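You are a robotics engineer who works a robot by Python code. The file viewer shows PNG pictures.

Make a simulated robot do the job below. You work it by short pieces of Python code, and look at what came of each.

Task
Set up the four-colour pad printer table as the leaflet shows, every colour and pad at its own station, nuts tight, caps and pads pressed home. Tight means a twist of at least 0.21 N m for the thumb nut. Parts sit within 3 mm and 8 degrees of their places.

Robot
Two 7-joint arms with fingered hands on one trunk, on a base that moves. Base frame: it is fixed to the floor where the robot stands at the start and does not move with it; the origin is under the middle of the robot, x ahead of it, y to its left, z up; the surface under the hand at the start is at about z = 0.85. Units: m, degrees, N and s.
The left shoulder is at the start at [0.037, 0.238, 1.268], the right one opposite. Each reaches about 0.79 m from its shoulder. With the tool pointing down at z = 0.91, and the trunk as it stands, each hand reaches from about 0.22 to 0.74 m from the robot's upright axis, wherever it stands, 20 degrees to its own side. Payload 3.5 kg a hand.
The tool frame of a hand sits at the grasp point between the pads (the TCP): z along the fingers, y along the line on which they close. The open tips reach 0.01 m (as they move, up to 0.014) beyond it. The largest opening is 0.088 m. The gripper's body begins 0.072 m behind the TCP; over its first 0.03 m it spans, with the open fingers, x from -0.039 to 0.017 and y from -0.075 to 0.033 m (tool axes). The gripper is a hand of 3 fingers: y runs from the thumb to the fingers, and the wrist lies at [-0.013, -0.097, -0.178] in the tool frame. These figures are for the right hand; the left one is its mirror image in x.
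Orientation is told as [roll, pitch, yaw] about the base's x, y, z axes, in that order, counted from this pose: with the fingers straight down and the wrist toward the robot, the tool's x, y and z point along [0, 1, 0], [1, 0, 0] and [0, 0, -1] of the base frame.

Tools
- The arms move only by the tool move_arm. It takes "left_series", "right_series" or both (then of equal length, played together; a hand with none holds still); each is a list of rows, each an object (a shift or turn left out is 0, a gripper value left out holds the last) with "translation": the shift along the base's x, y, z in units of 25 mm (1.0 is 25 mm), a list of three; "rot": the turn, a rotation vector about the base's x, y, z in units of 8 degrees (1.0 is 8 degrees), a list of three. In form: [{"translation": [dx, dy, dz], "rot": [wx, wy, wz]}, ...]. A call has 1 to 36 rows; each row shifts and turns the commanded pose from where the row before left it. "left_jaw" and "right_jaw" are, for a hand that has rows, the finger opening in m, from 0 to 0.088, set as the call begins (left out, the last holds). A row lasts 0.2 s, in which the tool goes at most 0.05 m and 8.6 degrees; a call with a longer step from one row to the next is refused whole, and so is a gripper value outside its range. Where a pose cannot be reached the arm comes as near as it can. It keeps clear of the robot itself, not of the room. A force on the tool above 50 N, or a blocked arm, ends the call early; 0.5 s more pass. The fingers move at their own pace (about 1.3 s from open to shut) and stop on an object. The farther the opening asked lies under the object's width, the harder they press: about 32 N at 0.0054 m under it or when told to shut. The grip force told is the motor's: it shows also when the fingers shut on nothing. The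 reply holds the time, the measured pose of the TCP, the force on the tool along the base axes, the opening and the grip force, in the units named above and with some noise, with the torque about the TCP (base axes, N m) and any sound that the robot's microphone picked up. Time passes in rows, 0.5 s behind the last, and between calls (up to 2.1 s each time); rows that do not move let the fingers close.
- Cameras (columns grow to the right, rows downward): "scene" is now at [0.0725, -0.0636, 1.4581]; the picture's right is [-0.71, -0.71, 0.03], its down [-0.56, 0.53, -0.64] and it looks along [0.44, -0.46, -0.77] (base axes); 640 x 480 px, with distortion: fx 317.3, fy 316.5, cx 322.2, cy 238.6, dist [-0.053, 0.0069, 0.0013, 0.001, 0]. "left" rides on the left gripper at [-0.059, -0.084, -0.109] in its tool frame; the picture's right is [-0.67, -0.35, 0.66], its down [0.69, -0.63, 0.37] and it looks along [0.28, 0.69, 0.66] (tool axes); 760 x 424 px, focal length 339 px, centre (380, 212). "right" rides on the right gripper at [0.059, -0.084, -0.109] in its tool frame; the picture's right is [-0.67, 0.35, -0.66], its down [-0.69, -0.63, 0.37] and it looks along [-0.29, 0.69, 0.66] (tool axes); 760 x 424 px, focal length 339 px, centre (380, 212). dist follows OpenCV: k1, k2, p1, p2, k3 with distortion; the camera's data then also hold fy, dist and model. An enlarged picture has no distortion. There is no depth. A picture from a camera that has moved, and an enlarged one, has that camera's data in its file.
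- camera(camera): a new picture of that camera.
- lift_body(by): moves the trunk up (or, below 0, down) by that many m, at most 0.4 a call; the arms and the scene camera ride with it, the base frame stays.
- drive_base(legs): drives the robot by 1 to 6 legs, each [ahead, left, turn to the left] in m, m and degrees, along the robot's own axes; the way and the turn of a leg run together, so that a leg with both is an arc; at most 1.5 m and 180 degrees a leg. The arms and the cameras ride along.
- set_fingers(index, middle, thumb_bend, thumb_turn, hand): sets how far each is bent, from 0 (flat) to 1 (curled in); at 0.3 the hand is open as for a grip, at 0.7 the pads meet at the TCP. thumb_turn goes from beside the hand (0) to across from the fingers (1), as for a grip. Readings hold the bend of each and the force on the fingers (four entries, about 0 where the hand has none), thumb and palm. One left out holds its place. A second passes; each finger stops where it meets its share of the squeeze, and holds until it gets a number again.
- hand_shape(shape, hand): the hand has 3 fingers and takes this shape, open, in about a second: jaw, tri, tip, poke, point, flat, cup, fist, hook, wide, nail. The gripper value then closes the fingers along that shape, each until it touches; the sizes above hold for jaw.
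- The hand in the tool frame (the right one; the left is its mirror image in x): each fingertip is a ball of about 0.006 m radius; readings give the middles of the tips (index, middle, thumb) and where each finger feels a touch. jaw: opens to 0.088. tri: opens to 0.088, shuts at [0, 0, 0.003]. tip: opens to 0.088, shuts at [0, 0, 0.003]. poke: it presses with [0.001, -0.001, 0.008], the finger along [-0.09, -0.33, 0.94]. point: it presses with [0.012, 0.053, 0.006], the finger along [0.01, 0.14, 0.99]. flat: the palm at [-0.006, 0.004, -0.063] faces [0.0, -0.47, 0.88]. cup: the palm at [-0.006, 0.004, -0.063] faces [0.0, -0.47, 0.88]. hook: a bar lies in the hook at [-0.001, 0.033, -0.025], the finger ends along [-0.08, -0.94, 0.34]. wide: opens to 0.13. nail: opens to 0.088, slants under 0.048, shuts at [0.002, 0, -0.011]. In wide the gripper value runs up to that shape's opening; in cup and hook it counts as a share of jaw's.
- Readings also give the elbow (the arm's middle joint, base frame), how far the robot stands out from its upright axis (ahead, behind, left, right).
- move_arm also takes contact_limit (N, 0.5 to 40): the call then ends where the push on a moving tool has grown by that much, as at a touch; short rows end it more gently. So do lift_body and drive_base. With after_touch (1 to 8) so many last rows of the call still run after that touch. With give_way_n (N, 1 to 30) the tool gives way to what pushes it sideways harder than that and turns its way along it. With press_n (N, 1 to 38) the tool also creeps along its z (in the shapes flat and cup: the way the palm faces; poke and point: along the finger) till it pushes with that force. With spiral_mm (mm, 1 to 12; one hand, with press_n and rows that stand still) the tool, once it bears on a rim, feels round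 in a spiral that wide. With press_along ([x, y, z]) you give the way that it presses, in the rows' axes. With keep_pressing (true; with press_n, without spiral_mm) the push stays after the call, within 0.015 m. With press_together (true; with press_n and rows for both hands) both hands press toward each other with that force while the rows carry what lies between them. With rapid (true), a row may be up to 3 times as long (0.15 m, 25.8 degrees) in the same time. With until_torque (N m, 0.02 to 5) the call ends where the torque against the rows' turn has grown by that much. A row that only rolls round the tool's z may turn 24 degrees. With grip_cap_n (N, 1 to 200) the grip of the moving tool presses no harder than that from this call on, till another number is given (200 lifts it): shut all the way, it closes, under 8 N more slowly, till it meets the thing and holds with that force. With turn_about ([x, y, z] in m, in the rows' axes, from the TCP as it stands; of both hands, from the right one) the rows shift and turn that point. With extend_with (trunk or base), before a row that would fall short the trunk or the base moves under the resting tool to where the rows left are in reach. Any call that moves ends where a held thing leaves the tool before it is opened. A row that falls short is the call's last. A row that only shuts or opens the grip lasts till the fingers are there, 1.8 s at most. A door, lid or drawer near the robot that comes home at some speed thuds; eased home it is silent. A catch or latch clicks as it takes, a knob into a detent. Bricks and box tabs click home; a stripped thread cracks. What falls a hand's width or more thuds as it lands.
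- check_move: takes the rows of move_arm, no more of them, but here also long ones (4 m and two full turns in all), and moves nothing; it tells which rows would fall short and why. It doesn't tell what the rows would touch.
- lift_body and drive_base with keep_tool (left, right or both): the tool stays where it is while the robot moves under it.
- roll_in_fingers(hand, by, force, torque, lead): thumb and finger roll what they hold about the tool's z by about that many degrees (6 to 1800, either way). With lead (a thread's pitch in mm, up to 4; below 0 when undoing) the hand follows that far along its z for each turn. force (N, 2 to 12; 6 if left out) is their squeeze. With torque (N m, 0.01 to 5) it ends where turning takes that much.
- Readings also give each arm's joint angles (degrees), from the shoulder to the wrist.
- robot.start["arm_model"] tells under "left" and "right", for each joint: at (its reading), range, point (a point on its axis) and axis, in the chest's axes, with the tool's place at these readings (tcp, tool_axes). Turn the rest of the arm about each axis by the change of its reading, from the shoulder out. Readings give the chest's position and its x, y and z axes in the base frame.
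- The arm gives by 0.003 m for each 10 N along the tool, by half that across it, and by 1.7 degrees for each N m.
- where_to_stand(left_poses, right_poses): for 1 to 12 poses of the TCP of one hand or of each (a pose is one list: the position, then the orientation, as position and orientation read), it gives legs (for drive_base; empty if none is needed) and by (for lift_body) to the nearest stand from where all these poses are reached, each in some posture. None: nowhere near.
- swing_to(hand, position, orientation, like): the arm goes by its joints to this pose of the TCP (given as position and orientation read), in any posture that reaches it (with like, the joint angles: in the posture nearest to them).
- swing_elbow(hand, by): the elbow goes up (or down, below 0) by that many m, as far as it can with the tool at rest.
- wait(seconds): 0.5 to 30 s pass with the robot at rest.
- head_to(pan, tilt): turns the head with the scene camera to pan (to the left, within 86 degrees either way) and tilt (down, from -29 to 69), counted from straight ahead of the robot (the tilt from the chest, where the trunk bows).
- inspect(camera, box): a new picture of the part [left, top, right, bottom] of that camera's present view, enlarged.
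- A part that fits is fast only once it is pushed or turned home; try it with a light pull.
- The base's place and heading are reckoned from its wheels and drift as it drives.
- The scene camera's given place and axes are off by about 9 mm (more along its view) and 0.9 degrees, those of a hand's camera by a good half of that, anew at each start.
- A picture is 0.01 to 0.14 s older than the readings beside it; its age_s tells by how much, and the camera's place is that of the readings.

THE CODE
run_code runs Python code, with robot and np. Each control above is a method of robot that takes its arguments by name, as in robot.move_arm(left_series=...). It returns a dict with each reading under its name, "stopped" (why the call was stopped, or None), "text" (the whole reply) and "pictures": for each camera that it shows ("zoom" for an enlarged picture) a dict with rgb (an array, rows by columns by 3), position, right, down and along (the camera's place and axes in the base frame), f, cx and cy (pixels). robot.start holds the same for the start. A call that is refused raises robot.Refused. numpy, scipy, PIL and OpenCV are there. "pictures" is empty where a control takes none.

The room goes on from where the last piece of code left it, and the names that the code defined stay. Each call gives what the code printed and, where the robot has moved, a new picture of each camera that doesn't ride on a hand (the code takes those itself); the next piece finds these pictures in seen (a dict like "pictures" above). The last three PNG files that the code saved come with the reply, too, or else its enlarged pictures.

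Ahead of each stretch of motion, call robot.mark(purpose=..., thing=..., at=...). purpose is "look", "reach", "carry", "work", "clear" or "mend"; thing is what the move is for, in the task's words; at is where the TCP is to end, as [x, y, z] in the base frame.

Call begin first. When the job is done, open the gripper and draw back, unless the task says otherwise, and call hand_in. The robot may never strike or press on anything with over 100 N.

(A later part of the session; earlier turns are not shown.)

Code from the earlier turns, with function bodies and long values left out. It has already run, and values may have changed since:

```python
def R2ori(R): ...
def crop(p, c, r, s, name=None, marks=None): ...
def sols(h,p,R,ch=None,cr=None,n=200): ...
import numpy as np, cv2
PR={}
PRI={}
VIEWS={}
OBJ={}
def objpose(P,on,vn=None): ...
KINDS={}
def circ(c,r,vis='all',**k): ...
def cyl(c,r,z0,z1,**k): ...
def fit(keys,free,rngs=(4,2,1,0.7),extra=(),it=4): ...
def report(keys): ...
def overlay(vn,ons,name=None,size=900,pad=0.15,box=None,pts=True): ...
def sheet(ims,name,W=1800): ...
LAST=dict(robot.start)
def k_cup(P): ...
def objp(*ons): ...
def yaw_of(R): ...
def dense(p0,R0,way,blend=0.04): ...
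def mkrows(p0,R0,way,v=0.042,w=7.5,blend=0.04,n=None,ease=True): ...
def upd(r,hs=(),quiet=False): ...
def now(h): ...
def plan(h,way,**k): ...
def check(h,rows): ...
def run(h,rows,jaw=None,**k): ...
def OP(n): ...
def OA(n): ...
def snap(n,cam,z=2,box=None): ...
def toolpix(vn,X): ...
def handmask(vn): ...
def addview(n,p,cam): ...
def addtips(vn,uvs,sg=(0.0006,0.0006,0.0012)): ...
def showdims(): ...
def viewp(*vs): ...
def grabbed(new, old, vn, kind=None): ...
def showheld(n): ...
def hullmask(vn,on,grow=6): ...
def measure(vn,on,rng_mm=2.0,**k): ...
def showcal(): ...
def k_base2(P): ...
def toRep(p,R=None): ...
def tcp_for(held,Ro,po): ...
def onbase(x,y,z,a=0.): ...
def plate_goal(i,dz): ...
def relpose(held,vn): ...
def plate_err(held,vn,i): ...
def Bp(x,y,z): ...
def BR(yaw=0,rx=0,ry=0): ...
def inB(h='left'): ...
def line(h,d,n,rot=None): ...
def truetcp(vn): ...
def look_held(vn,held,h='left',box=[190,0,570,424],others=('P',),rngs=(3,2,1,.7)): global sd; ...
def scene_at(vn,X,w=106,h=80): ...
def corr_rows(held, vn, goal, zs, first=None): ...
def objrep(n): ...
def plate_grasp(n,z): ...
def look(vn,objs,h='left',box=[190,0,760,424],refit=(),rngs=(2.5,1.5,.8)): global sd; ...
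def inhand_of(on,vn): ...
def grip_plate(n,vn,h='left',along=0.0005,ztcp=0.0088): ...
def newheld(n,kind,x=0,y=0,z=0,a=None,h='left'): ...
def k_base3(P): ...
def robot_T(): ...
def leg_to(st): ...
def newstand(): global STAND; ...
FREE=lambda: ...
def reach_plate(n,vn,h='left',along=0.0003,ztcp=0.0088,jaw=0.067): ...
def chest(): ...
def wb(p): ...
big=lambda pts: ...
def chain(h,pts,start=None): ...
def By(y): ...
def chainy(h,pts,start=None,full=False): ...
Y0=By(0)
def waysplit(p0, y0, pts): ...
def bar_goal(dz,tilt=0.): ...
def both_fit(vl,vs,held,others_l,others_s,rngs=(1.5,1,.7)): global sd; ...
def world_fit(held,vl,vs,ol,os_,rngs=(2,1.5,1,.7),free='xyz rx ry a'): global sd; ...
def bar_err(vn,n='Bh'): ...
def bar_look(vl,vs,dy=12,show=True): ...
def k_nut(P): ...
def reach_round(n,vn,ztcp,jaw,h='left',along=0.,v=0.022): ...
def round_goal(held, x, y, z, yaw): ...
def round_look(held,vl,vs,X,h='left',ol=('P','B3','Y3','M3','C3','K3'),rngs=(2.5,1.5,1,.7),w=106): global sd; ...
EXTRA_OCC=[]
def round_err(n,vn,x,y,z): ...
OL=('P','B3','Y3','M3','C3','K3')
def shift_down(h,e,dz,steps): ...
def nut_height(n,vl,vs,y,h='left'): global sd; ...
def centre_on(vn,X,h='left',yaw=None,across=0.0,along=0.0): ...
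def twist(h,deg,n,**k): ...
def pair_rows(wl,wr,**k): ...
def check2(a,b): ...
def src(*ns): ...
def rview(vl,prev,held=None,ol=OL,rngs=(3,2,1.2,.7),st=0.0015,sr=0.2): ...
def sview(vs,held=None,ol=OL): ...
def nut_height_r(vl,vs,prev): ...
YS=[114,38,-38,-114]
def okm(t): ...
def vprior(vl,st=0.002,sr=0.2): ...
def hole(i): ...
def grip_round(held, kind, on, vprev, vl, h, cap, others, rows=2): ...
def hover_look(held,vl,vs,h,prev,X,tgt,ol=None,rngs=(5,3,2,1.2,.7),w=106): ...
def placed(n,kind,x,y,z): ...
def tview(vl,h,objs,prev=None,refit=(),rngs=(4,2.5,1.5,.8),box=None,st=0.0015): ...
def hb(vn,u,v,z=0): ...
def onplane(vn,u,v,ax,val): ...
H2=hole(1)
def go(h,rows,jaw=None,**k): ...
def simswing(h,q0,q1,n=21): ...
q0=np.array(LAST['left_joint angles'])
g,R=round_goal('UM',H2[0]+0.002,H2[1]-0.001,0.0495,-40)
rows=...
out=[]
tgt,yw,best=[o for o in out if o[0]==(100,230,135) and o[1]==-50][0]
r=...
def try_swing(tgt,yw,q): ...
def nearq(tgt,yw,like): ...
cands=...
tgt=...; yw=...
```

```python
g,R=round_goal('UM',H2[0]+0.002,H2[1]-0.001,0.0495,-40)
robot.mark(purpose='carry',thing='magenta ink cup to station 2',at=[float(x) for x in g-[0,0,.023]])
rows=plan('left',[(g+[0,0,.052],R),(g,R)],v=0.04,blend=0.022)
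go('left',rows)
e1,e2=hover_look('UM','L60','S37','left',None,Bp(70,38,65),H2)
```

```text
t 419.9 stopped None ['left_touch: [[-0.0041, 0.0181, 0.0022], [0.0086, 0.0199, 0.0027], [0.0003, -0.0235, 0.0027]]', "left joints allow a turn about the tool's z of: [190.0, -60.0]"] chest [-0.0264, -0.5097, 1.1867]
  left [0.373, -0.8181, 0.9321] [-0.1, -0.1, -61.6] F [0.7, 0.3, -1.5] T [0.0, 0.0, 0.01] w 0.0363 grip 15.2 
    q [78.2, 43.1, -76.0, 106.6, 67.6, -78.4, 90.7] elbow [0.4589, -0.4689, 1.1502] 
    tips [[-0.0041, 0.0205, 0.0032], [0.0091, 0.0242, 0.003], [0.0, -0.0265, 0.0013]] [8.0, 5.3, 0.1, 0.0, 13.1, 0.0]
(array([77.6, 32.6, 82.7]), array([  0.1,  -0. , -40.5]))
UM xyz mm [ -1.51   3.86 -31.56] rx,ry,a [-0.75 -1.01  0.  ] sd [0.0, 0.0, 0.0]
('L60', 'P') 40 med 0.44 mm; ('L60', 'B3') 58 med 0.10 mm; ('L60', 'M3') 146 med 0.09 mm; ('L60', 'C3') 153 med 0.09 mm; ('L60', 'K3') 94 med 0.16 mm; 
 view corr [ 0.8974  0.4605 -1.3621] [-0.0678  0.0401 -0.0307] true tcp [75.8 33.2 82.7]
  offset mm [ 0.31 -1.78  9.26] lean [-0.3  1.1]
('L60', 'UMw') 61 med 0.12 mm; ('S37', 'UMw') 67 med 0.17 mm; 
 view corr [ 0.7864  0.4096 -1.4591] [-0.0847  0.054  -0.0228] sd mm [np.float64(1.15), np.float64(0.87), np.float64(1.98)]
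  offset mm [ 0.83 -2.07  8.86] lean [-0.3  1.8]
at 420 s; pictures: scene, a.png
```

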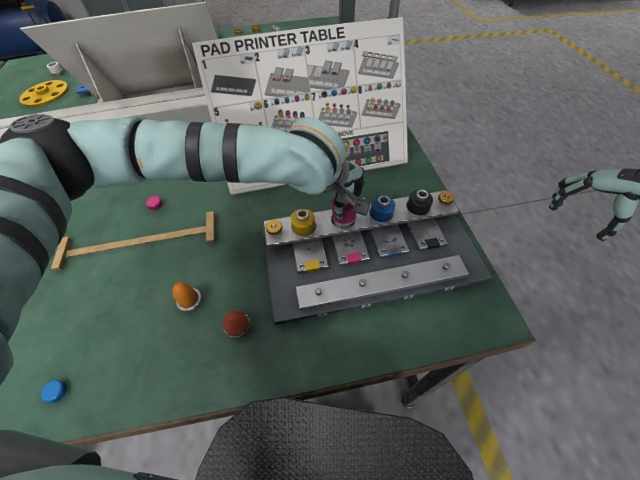

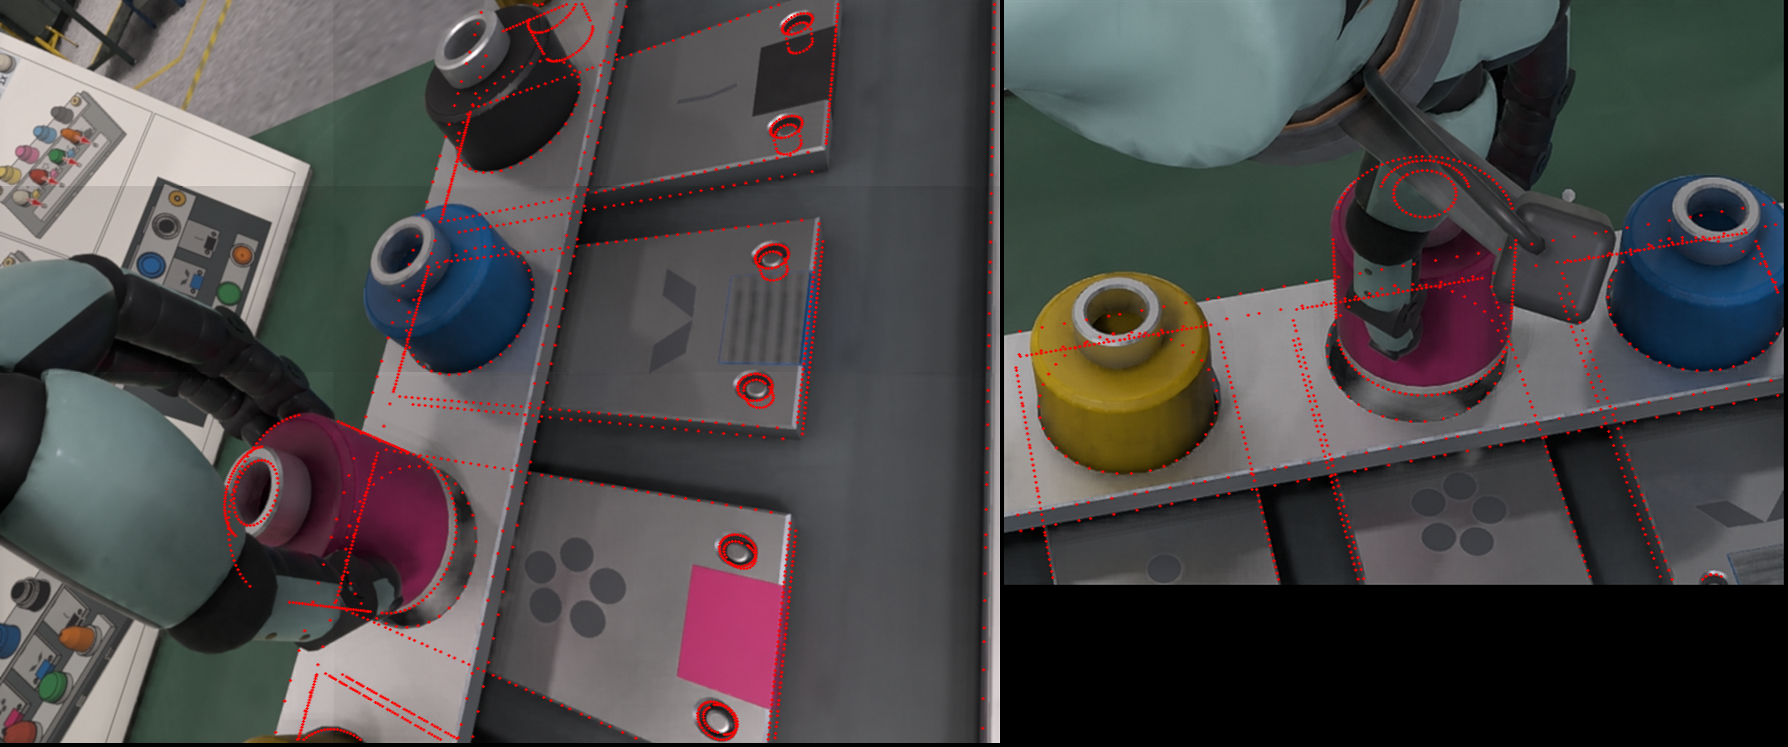

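```python
z0=inB('left')[0]
go('left',shift_down('left',0.75*e1+0.25*e2,0.003,[0.003,0.003,0.004,0.005,0.004,0.003,0.002]),contact_limit=4)
print(z0)
e1,e2=hover_look('UM','L61','S38','left','L60',Bp(70,38,55),np.r_[H2[:2],0.0264],rngs=(2,1.2,.7))
```

```text
t 422.1 stopped stopped in row 8 (left hand): the force on the tool changed by as much as was asked; the commanded pose now lies on the row's line, as far along as the tool got ['left_touch: [[-0.0044, 0.0195, 0.0019], [0.0092, 0.0204, 0.0025], [-0.0008, -0.0226, 0.0024]]', "left joints allow a turn about the tool's z of: [160.0, -60.0]", "stopped in row 8 (left hand): the force on the tool changed by as much as was asked; the commanded pose now lies on the row's line, as far along as the tool got"] chest [-0.0266, -0.5098, 1.1866]
  left [0.3725, -0.8153, 0.9092] [0.0, 0.0, -61.2] F [-0.7, -2.2, 0.8] T [-0.03, -0.03, 0.0] w 0.0365 grip 15.2 
    q [75.5, 42.1, -76.8, 105.6, 63.9, -77.2, 91.2] elbow [0.4507, -0.4663, 1.1322] 
    tips [[-0.0048, 0.022, 0.0034], [0.0091, 0.0242, 0.003], [-0.0003, -0.0273, 0.0022]] [9.5, 5.7, 0.1, 0.0, 12.9, 0.0]
(array([76. , 33.6, 57.7]), array([  0.1,   0.1, -39.8]))
[77.6 32.6 82.7]
UM xyz mm [ -1.18   4.07 -31.27] rx,ry,a [-0.69  0.15  0.  ] sd [0.0, 0.0, 0.0]
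('L61', 'P') 40 med 0.21 mm; ('L61', 'B3') 34 med 0.12 mm; ('L61', 'M3') 154 med 0.12 mm; ('L61', 'C3') 151 med 0.09 mm; ('L61', 'K3') 51 med 0.11 mm; 
 view corr [-1.0113  1.0319 -2.6022] [-0.0207  0.1206  0.0698] true tcp [74.6 35.4 59.5]
  offset mm [-0.66  0.43  1.87] lean [0.7 0.2]
('L61', 'UMw') 32 med 0.08 mm; ('S38', 'UMw') 49 med 0.23 mm; 
 view corr [-1.2231  1.0275 -2.8621] [-0.0472  0.1239  0.0875] sd mm [np.float64(2.06), np.float64(1.45), np.float64(2.72)]
  offset mm [-0.41  0.52  1.9 ] lean [0.8 0.3]
at 422 s; pictures: scene, a.png
```

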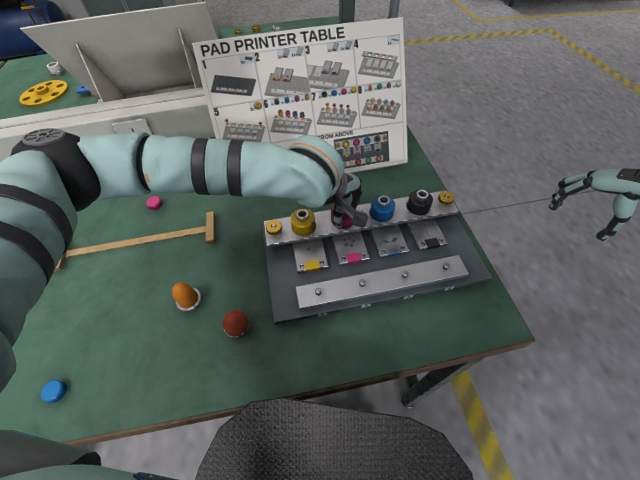

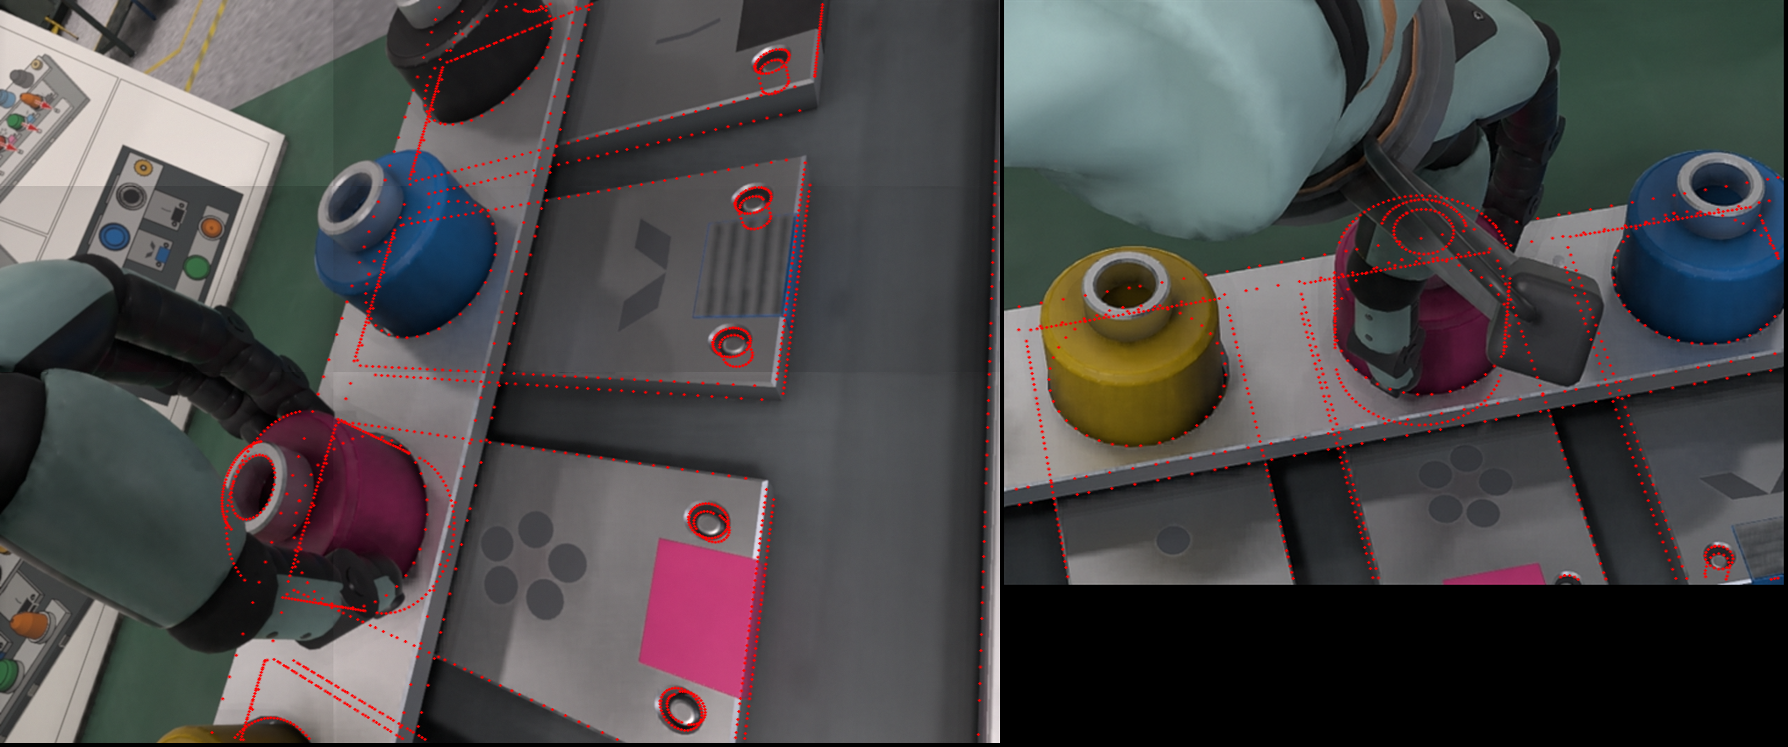

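```python
placed('UM3','cup',H2[0],H2[1],0.0264);EXTRA_OCC.append('UM3')
def short(t): return 'ok' if t.startswith('every') else t[t.find('(row'):t.find('degree')][:70]
CAPS={'Y':0,'M':1,'C':2,'K':3}
for c,i in CAPS.items():
    b_=wb(toRep(OP('ocap'+c))[0])
    for yw in(-80,-60,-40,-20,0):
        mid=(Bp(max(b_[0]*.5+40,110),330,125),Y0+(yw-40)/2)
        t=chainy('left',[(Bp(77,35,120),Y0-40),mid,(Bp(b_[0],b_[1],65),Y0+yw),(Bp(b_[0],b_[1],11),Y0+yw),(Bp(b_[0],b_[1],65),Y0+yw),mid,(Bp(77,YS[i],120),Y0-40),(Bp(77,YS[i],76),Y0-40)])
        print(c,yw,short(t))
b_=wb(toRep(OP('ocapC'))[0])
for yw in(60,80,100):
    print('right',yw,short(chainy('right',[(Bp(-110,150,120),Y0+yw-10),(Bp(b_[0],b_[1],65),Y0+yw),(Bp(b_[0],b_[1],11),Y0+yw)])))
```

```text
Y -80 ok
Y -60 ok
Y -40 ok
Y -20 ok
Y 0 ok
M -80 ok
M -60 ok
M -40 ok
M -20 ok
M 0 ok
C -80 ok
C -60 ok
C -40 ok
C -20 (row 3: joint 1, 4 at its end (1 is at the shoulder); short by 0.117 m
C 0 (row 3: joint 1, 4 at its end (1 is at the shoulder); short by 0.177 m
K -80 (row 3: the arm is stretched; short by 0.059 m and 4.0 
K -60 (row 3: the arm is stretched; short by 0.022 m and 1.0 
K -40 ok
K -20 ok
K 0 ok
right 60 (row 2: the arm would meet the robot's body; short by 0.157 m and 4.0 
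right 80 (row 2: the arm would meet the robot's body; short by 0.147 m and 3.0 
right 100 (row 2: the arm would meet the robot's body; short by 0.153 m and 3.0
at 422 s; pictures: scene
```

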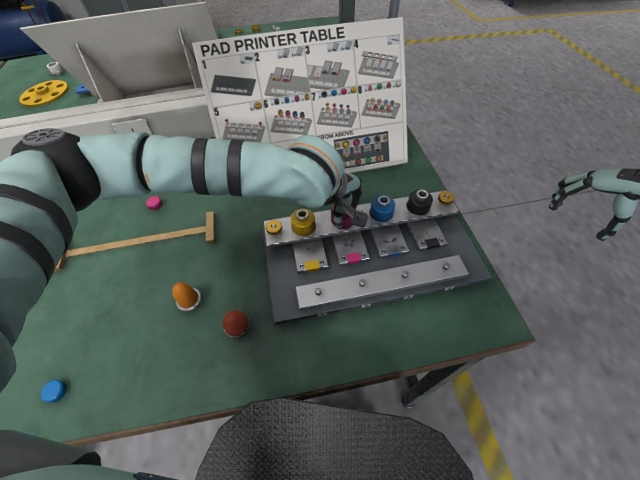

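```python
p0,R0_=now('left')
robot.mark(purpose='clear',thing='magenta ink cup',at=[float(x) for x in p0+[0,0,.05]])
run('left',[{}],jaw=0.064)
bm=wb(toRep(OP('ocapM'))[0])
robot.mark(purpose='reach',thing='magenta cap',at=[float(x) for x in Bp(bm[0],bm[1],11)])
rows=plan('left',[(Bp(77,36,120),Y0-40),(Bp(165,320,118),Y0-37),(Bp(bm[0],bm[1],58),Y0-35)],v=0.046,blend=0.025)
go('left',rows,jaw=0.052)
tview('L62','left',['ocapM'],None,['ocapM'],rngs=(5,3,2,1,.7))
overlay('L62',['ocapM','opadW','opadG'],'a.png',1100,box=(0,0,1140,848))
def k_cupin(P):
    R,H=P['cup.R'],P['cup.H']
    return cyl((0,0),R,0.018,H-0.002,tag='body')+[circ((0,0,H),R-.0005,'far',tag='sh',w=.4),circ((0,0,P['cup.nh']),P['cup.nr'],'far',tag='neck'),circ((0,0,P['cup.nh']),P['cup.ni'],tag='neck')]+cyl((0,0),P['cup.nr'],H+.002,P['cup.nh']-.001,tag='nk')
KINDS['cupin']=k_cupin
CUPS=['UY3','UM3','UC3','UK3']
scene_at('S39',Bp(77,76,55),80,60);scene_at('S40',Bp(77,-76,55),80,60)
sheet([crop(VIEWS['S39'],(320,240),(320,240),1.4),crop(VIEWS['S40'],(320,240),(320,240),1.4)],'b.png',W=1810)
```

```text
t 424.2 stopped None ['left_mean force: [-0.1, -0.63, 0.25]', 'right_mean force: [0.0, 0.0, -0.16]', "left joints allow a turn about the tool's z of: [160.0, -60.0]"] chest [-0.0263, -0.5092, 1.1867]
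  left [0.374, -0.814, 0.9093] [-0.1, 0.1, -61.2] F [-0.4, 0.5, 0.5] T [-0.01, 0.0, -0.03] w 0.0636 grip 0.2 
    q [75.3, 42.4, -76.8, 105.9, 63.7, -77.1, 91.1] elbow [0.4554, -0.4616, 1.1336] 
    tips [[-0.0053, 0.0367, 0.0036], [0.0093, 0.0376, 0.003], [0.0001, -0.0389, 0.0018]] [0.1, 0.0, 0.1, 0.0, 0.0, 0.1]
t 427.3 stopped None ["left joints allow a turn about the tool's z of: [70.0, 0.0]"] chest [-0.0269, -0.5081, 1.1911]
  left [0.6686, -0.5103, 0.9071] [-0.5, -0.2, -56.5] F [-0.8, 0.0, 0.6] T [-0.02, -0.01, 0.02] w 0.0516 grip 0.1 
    q [52.3, 86.2, -66.9, 85.2, 109.5, -35.3, 0.5] elbow [0.4401, -0.2313, 1.1945] 
    tips [[-0.0054, 0.031, 0.0033], [0.0089, 0.0321, 0.003], [0.0002, -0.0312, 0.0018]] [0.0, 0.0, 0.1, 0.0, 0.1, 0.1]
(array([242.8, 427. ,  56.6]), array([ -0.4,  -0.1, -35.3]))
('L62', 'ocapM') 65 med 0.08 mm; 
 view corr [0.1924 0.6052 0.3431] [-0.0167  0.0056  0.0012]
ocapM in hand frame (across, along, up) mm [ -0.2  -1.5 -56. ] angles [ 0.3 -0.3 56.4]
at 427 s; pictures: scene, a.png, b.png
```

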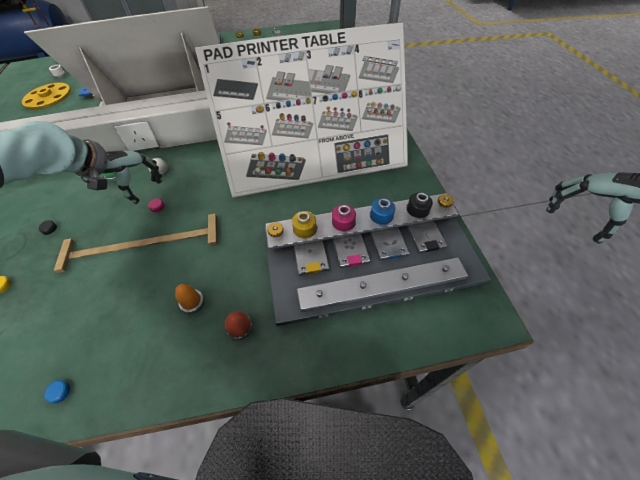

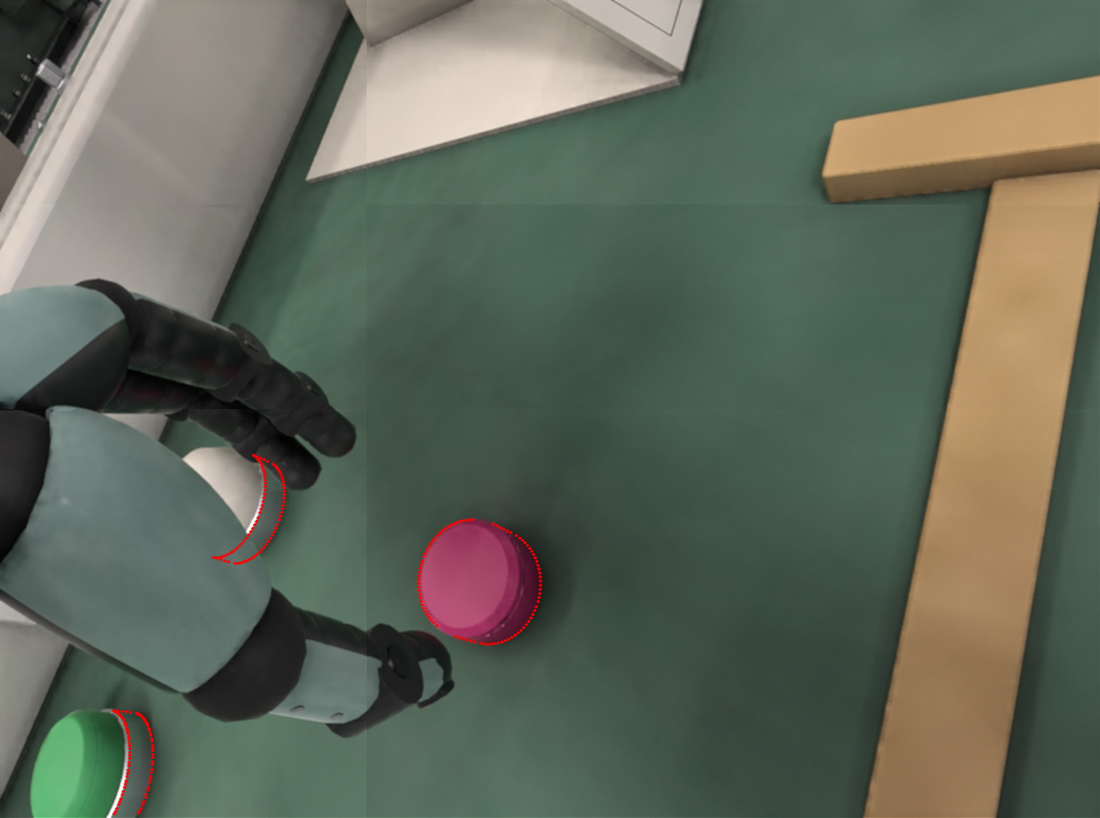

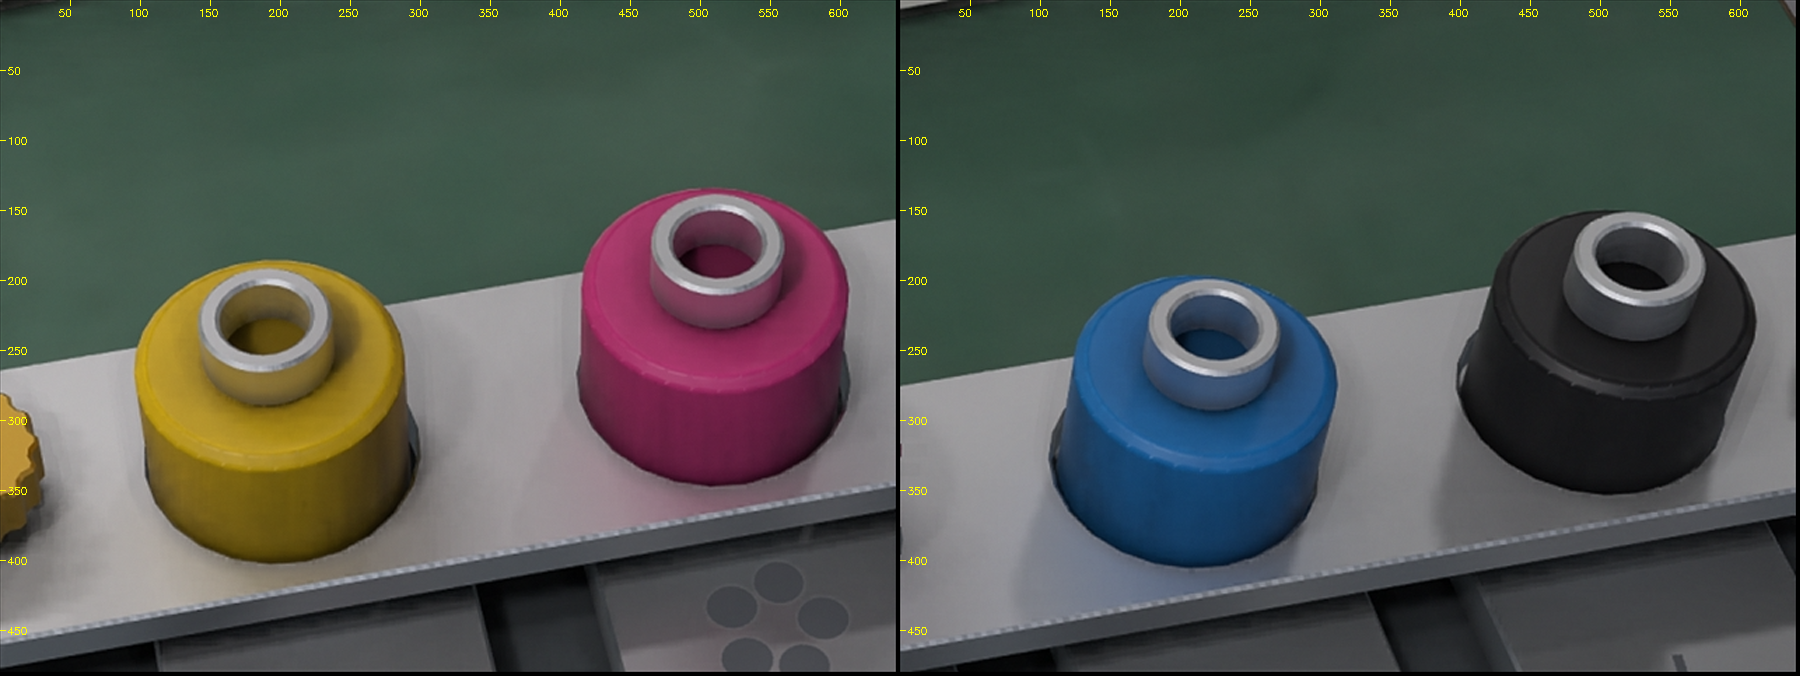

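```python
for c in CUPS: OBJ[c]['kind']='cupin'
def k_cuph(P): return k_cup(P)
sview('S39');sview('S40')
ks=[('S39','UY3'),('S39','UM3'),('S40','UC3'),('S40','UK3'),('L60','UC3'),('L60','UK3'),('L61','UC3'),('L49','UC3')]
for c in CUPS: PRI[c+'.z']=(0.0264,0.0004)
sd=fit(ks,objp(*CUPS),rngs=(2,1.2,.7));report(ks)
def onb(n):
    Rb,pb=objpose(PR,'P');return Rb.T@(OP(n)-pb)
for i,c in enumerate(CUPS): print(c,np.round(onb(c)*1e3,2),'rel hole',np.round((onb(c)-hole(i))[:2]*1e3,2))
sheet([overlay('S39',CUPS[:2],None,900),overlay('S40',CUPS[2:],None,900)],'b.png',W=1810)
reach_round('ocapM','L62',0.0112,0.048,h='left',along=0.002,v=0.02)
tview('L63','left',['ocapM','opadW','opadG'],'L62',['ocapM'],rngs=(3,2,1,.7))
overlay('L63',['ocapM','opadW','opadG'],'a.png',1100,box=(0,0,1140,848))
```

```text
('S39', 'UY3') 118 med 0.06 mm; ('S39', 'UM3') 118 med 0.09 mm; ('S40', 'UC3') 118 med 0.11 mm; ('S40', 'UK3') 116 med 0.12 mm; ('L60', 'UC3') 104 med 0.18 mm; ('L60', 'UK3') 88 med 0.29 mm; ('L61', 'UC3') 97 med 0.26 mm; ('L49', 'UC3') 69 med 0.17 mm; 
UY3 [ 77.82 115.44  26.43] rel hole [0.89 0.52]
UM3 [77.68 39.51 26.43] rel hole [0.79 0.56]
UC3 [ 77.   -37.9   27.24] rel hole [ 0.16 -0.89]
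UK3 [  76.39 -113.44   26.8 ] rel hole [-0.42 -0.46]
t 429.2 stopped None ["left joints allow a turn about the tool's z of: [0.0, 0.0]"] chest [-0.0271, -0.5082, 1.1911]
  left [0.6662, -0.513, 0.8617] [-0.1, 0.1, -56.5] F [0.0, 0.4, -0.8] T [-0.01, 0.01, -0.01] w 0.0479 grip 0.0 
    q [49.3, 81.8, -68.2, 82.5, 104.3, -30.4, 0.6] elbow [0.444, -0.2368, 1.1711] 
    tips [[-0.0047, 0.0288, 0.0026], [0.0087, 0.0306, 0.0032], [-0.0001, -0.0308, 0.0027]] [0.1, 0.0, 0.0, 0.0, 0.0, 0.1]
(array([240.8, 423.7,  10.7]), array([  0. ,   0.3, -35.2]))
('L63', 'ocapM') 50 med 0.04 mm; ('L63', 'opadG') 21 med 0.19 mm; 
 view corr [ 0.2232 -0.5646 -0.4808] [ 0.0006 -0.03    0.0317]
ocapM in hand frame (across, along, up) mm [ -0.6   3.1 -11.1] angles [-0.3 -0.1 56.3]
at 429 s; pictures: scene, b.png, a.png
```

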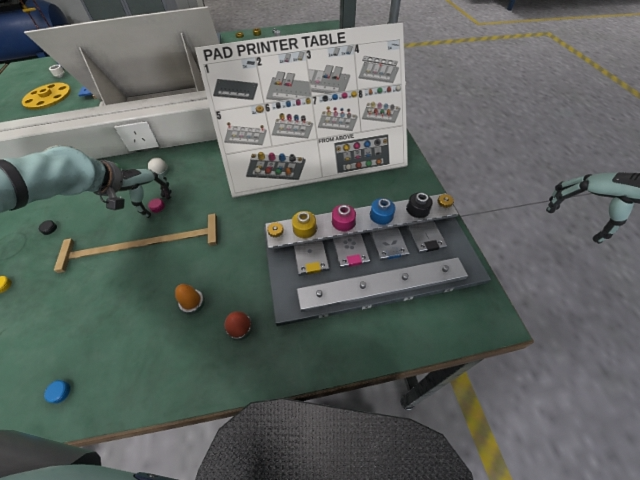

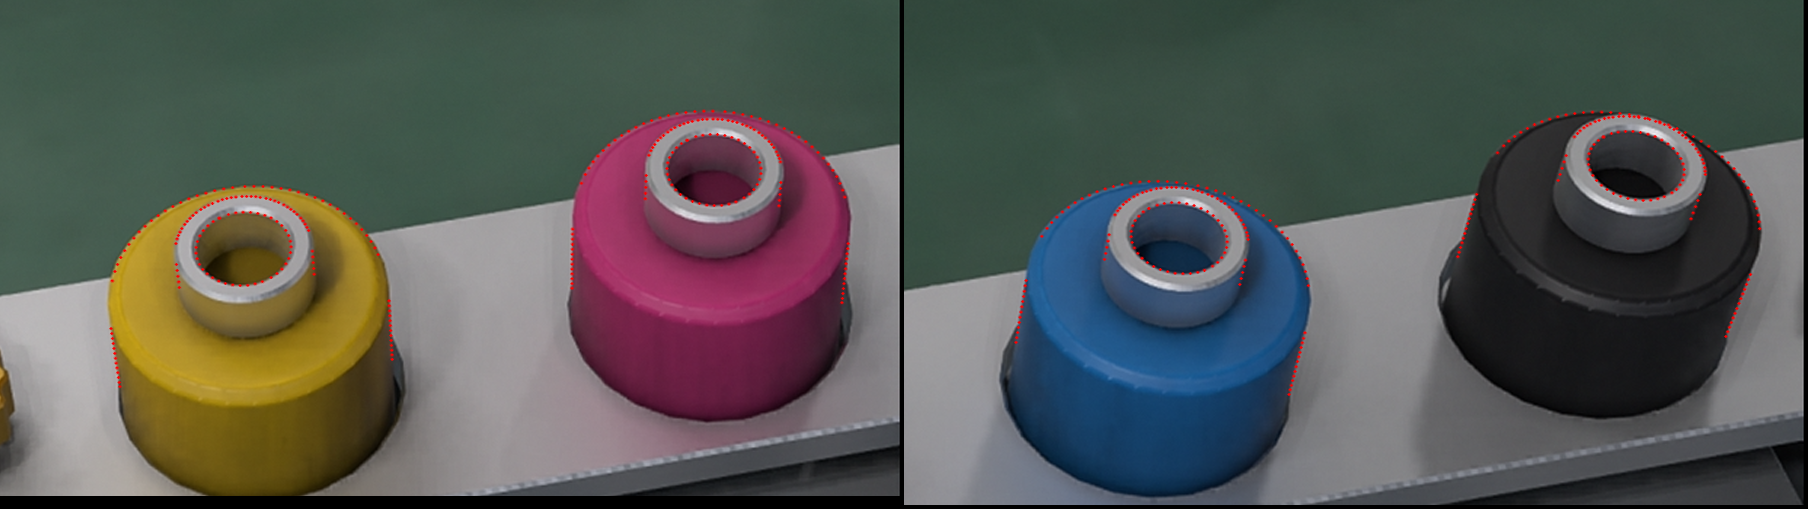

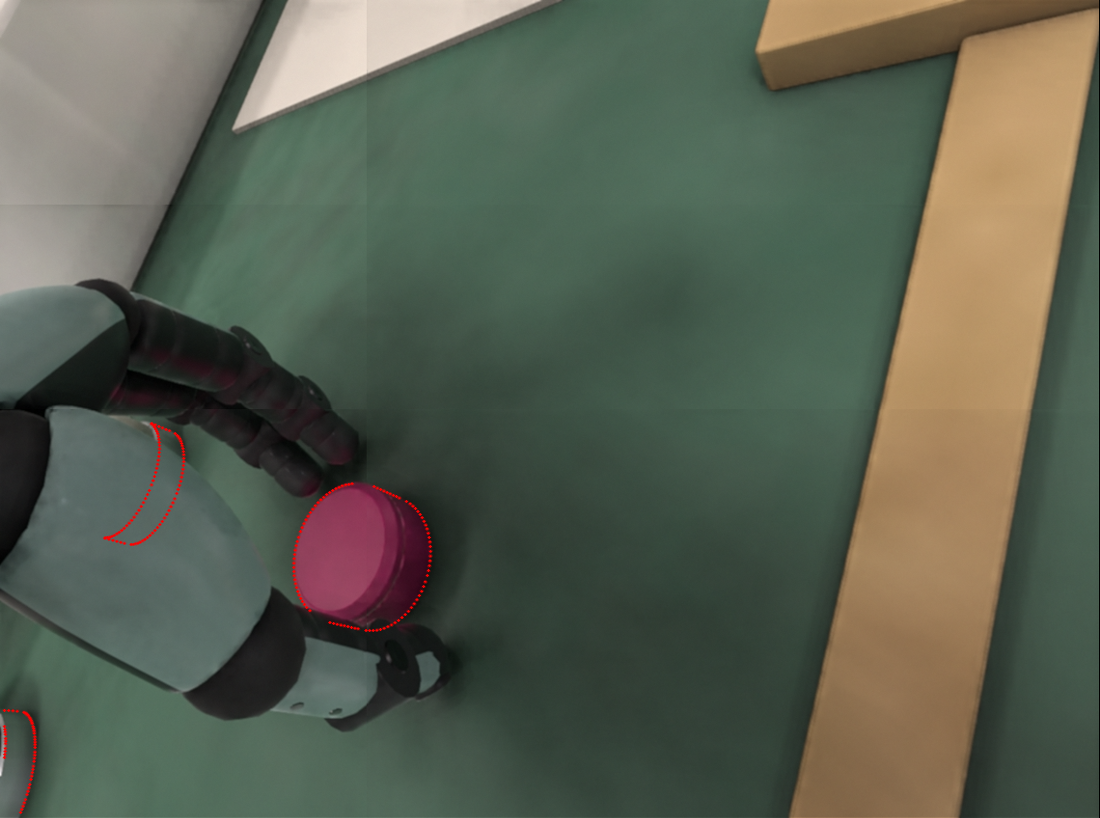

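```python
grip_round('PM','cap','ocapM','L63','L64','left',18,('opadG',))
def neck(i): 
    q=onb(CUPS[i]);return np.r_[q[:2],0.0264+PR['cup.nh']]
OL2=OL+tuple(CUPS)
g,R=round_goal('PM',neck(1)[0]+0.0015,neck(1)[1],0.084,-40)
robot.mark(purpose='carry',thing='magenta cap to the magenta cup',at=[float(x) for x in g-[0,0,.017]])
way=[(Bp(bm[0]-6,bm[1]-8,55),Y0-35),(Bp(150,290,108),Y0-38),(g+[0,0,.022],R),(g,R)]
rows=plan('left',way,v=0.042,blend=0.022)
go('left',rows)
def cap_look(held,vl,vs,i,prev,ztop=None,h='left'):
    snap(vl,h,2,[190,0,760,424] if h=='left' else [0,0,570,424]);VIEWS[vl]['held']=[held]
    fit([(vl,held)],objp(held),rngs=(2,1.5,1,.7));showheld(held)
    rview(vl,prev,held,ol=OL2,rngs=(4,3,2,1.2,.7),st=0.002)
    e=round_err(held,vl,*neck(i))
    scene_at(vs,Bp(77,YS[i],75),80,60);VIEWS[vs]['tcp'][h]=truetcp(vl);sview(vs,held,OL2)
    sheet([overlay(vl,[held]+CUPS,None,1000,box=(150,330,650,750)),overlay(vs,[held]+CUPS,None,780,box=(120,60,520,420))],'a.png')
    return e
e=cap_look('PM','L65','S41',1,'L60')
```

```text
t 431.1 stopped None ['left_mean force: [-0.01, 0.04, 0.24]', 'left_touch: [[-0.0044, 0.013, 0.0029], [0.0078, 0.0142, 0.0027], [-0.0002, -0.0183, 0.0034]]', 'right_mean force: [-0.01, -0.02, -0.12]', "left joints allow a turn about the tool's z of: [0.0, 0.0]"] chest [-0.0271, -0.5082, 1.1911]
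  left [0.6661, -0.513, 0.8617] [0.0, 0.1, -56.5] F [0.6, -0.1, 0.1] T [0.06, -0.02, -0.04] w 0.0226 grip 14.1 
    q [49.3, 81.8, -68.1, 82.5, 104.3, -30.4, 0.6] elbow [0.444, -0.2368, 1.1711] 
    tips [[-0.0051, 0.0162, 0.0032], [0.0098, 0.0182, 0.002], [-0.0003, -0.0207, 0.0032]] [7.4, 4.7, 0.0, 0.1, 12.1, 0.0]
('L64', 'ocapM') 23 med 0.03 mm; 
PM [ -0.9   3.3 -11.2]
t 434.2 stopped None ['left_touch: [[-0.0029, 0.0128, 0.0025], [0.0081, 0.0138, 0.0027], [-0.001, -0.0158, 0.0025]]', "left joints allow a turn about the tool's z of: [170.0, -60.0]"] chest [-0.027, -0.5089, 1.1901]
  left [0.3735, -0.817, 0.948] [0.2, -0.4, -61.2] F [0.2, 0.0, -0.5] T [0.0, -0.03, -0.03] w 0.021 grip 12.7 
    q [76.6, 43.0, -72.4, 107.3, 68.8, -81.8, 90.2] elbow [0.4546, -0.4599, 1.1505] 
    tips [[-0.0052, 0.0143, 0.0033], [0.0095, 0.0164, 0.0027], [-0.0013, -0.0208, 0.0035]] [7.0, 5.0, 0.0, 0.0, 11.6, 0.1]
(array([78.1, 34.3, 98.2]), array([  0.2,  -0.3, -40. ]))
PM xyz mm [ -1.08   4.28 -11.19] rx,ry,a [-0.28 -0.15  0.  ] sd [0.0, 0.0, 0.0]
('L65', 'P') 40 med 0.43 mm; ('L65', 'B3') 117 med 0.17 mm; ('L65', 'M3') 124 med 0.09 mm; ('L65', 'C3') 119 med 0.09 mm; ('L65', 'K3') 96 med 0.17 mm; ('L65', 'UY3') 9 med 0.28 mm; ('L65', 'UM3') 16 med 0.26 mm; ('L65', 'UC3') 103 med 0.14 mm; ('L65', 'UK3') 88 med 0.29 mm; 
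 view corr [ 0.2147  0.5005 -1.7148] [-0.0676  0.147   0.    ] true tcp [76.4 35.2 98.7]
  offset mm [ 0.65 -0.35 10.6 ] lean [-0.2  0.3]
at 434 s; pictures: scene, a.png
```

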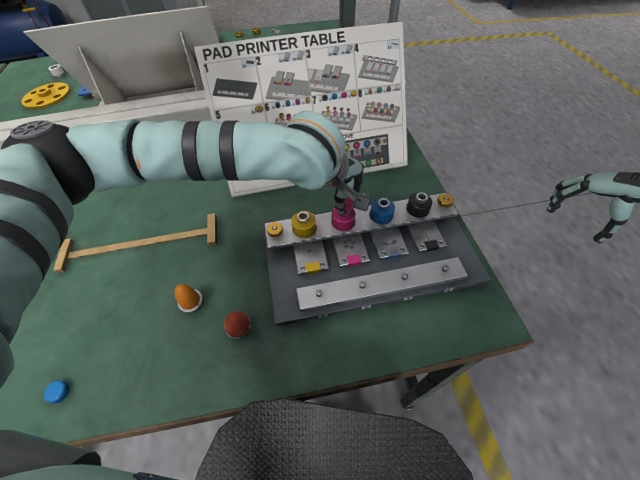

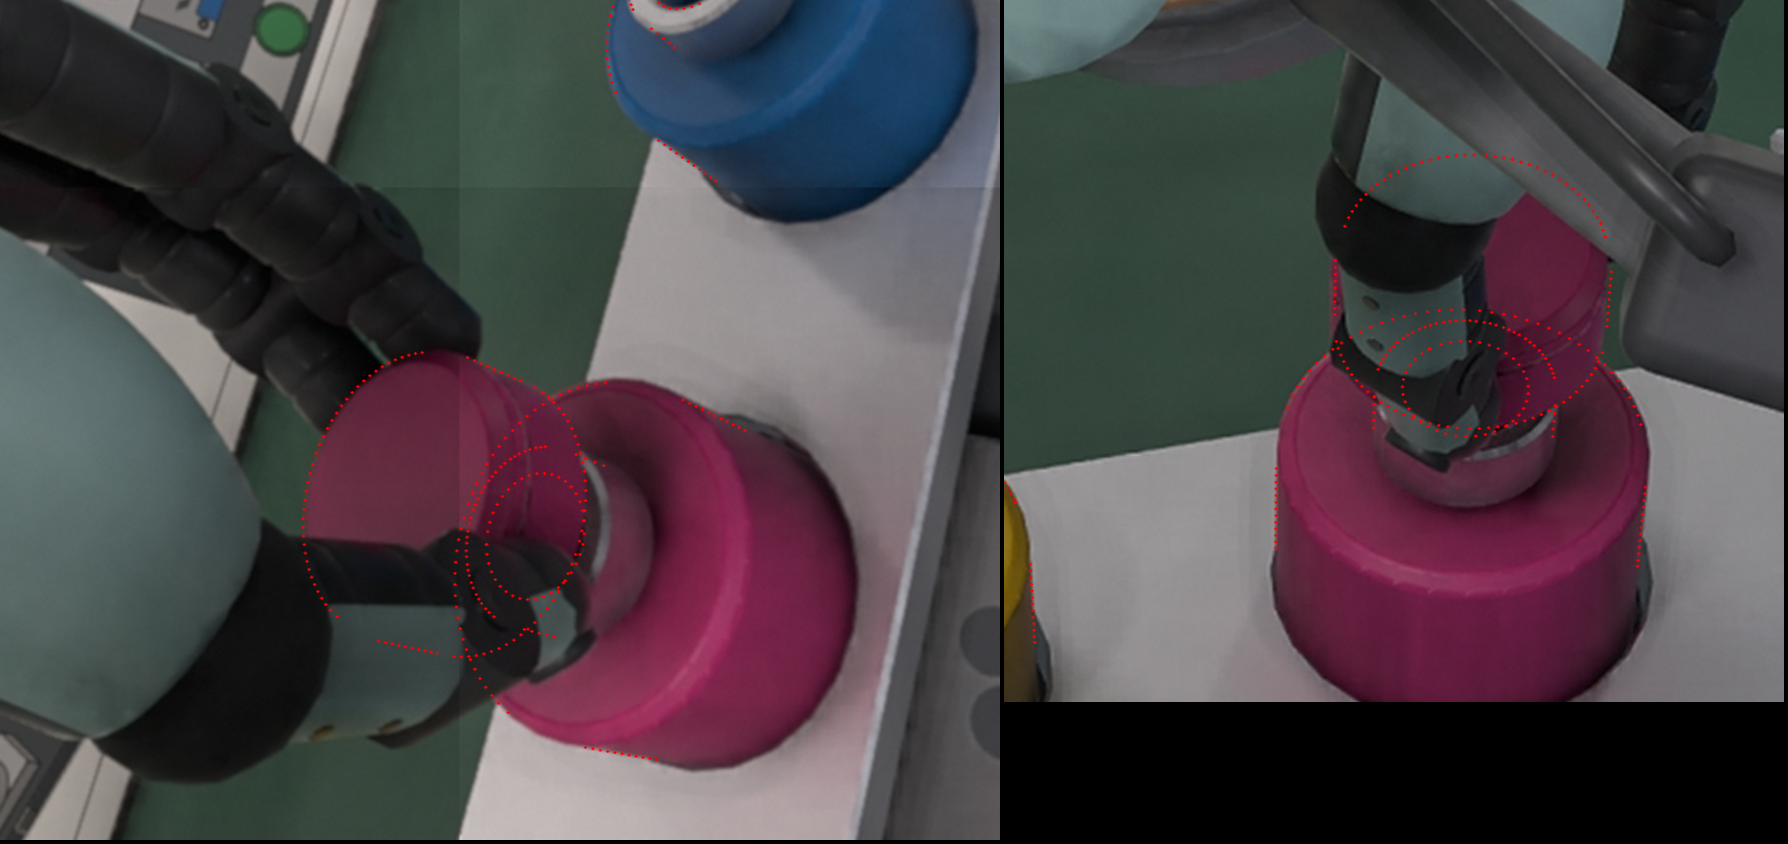

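```python
z0=inB('left')[0]
go('left',shift_down('left',e,0.003,[0.004,0.004,0.003,0.003,0.003,0.002]),contact_limit=4)
print(z0)
e=cap_look('PM','L66','S42',1,'L65')
```

```text
t 436.2 stopped stopped in row 7 (left hand): the force on the tool changed by as much as was asked; the commanded pose now lies on the row's line, as far along as the tool got ['left_touch: [[-0.0045, 0.0122, 0.0029], [0.0095, 0.0133, 0.0023], [0.0001, -0.0165, 0.0025]]', "left joints allow a turn about the tool's z of: [190.0, -60.0]", 'heard: snap', "stopped in row 7 (left hand): the force on the tool changed by as much as was asked; the commanded pose now lies on the row's line, as far along as the tool got"] chest [-0.0286, -0.5101, 1.1907]
  left [0.3715, -0.8158, 0.9307] [0.2, -0.4, -61.2] F [-0.8, 0.0, 3.4] T [0.02, -0.02, 0.03] w 0.0219 grip 15.2 
    q [75.2, 42.3, -74.3, 106.5, 65.7, -79.7, 90.6] elbow [0.4534, -0.4636, 1.1429] 
    tips [[-0.0065, 0.015, 0.0034], [0.0095, 0.0164, 0.0027], [-0.0005, -0.0204, 0.002]] [6.9, 6.7, 0.0, 0.0, 14.1, 0.1]
(array([75.3, 34.1, 80.4]), array([  0.2,  -0.4, -40. ]))
[78.1 34.3 98.2]
PM xyz mm [ -0.67   4.53 -11.03] rx,ry,a [-0.22 -0.2   0.  ] sd [0.0, 0.0, 0.0]
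('L66', 'P') 40 med 0.13 mm; ('L66', 'B3') 117 med 0.14 mm; ('L66', 'M3') 149 med 0.10 mm; ('L66', 'C3') 151 med 0.10 mm; ('L66', 'K3') 88 med 0.17 mm; ('L66', 'UY3') 12 med 0.37 mm; ('L66', 'UM3') 8 med 0.22 mm; ('L66', 'UC3') 100 med 0.21 mm; ('L66', 'UK3') 77 med 0.24 mm; 
 view corr [-0.6561  0.6579 -1.3608] [-0.1502  0.2151  0.0254] true tcp [74.3 35.5 81. ]
  offset mm [-0.93 -0.15 -7.02] lean [-0.2  0.3]
at 436 s; pictures: scene, a.png
```

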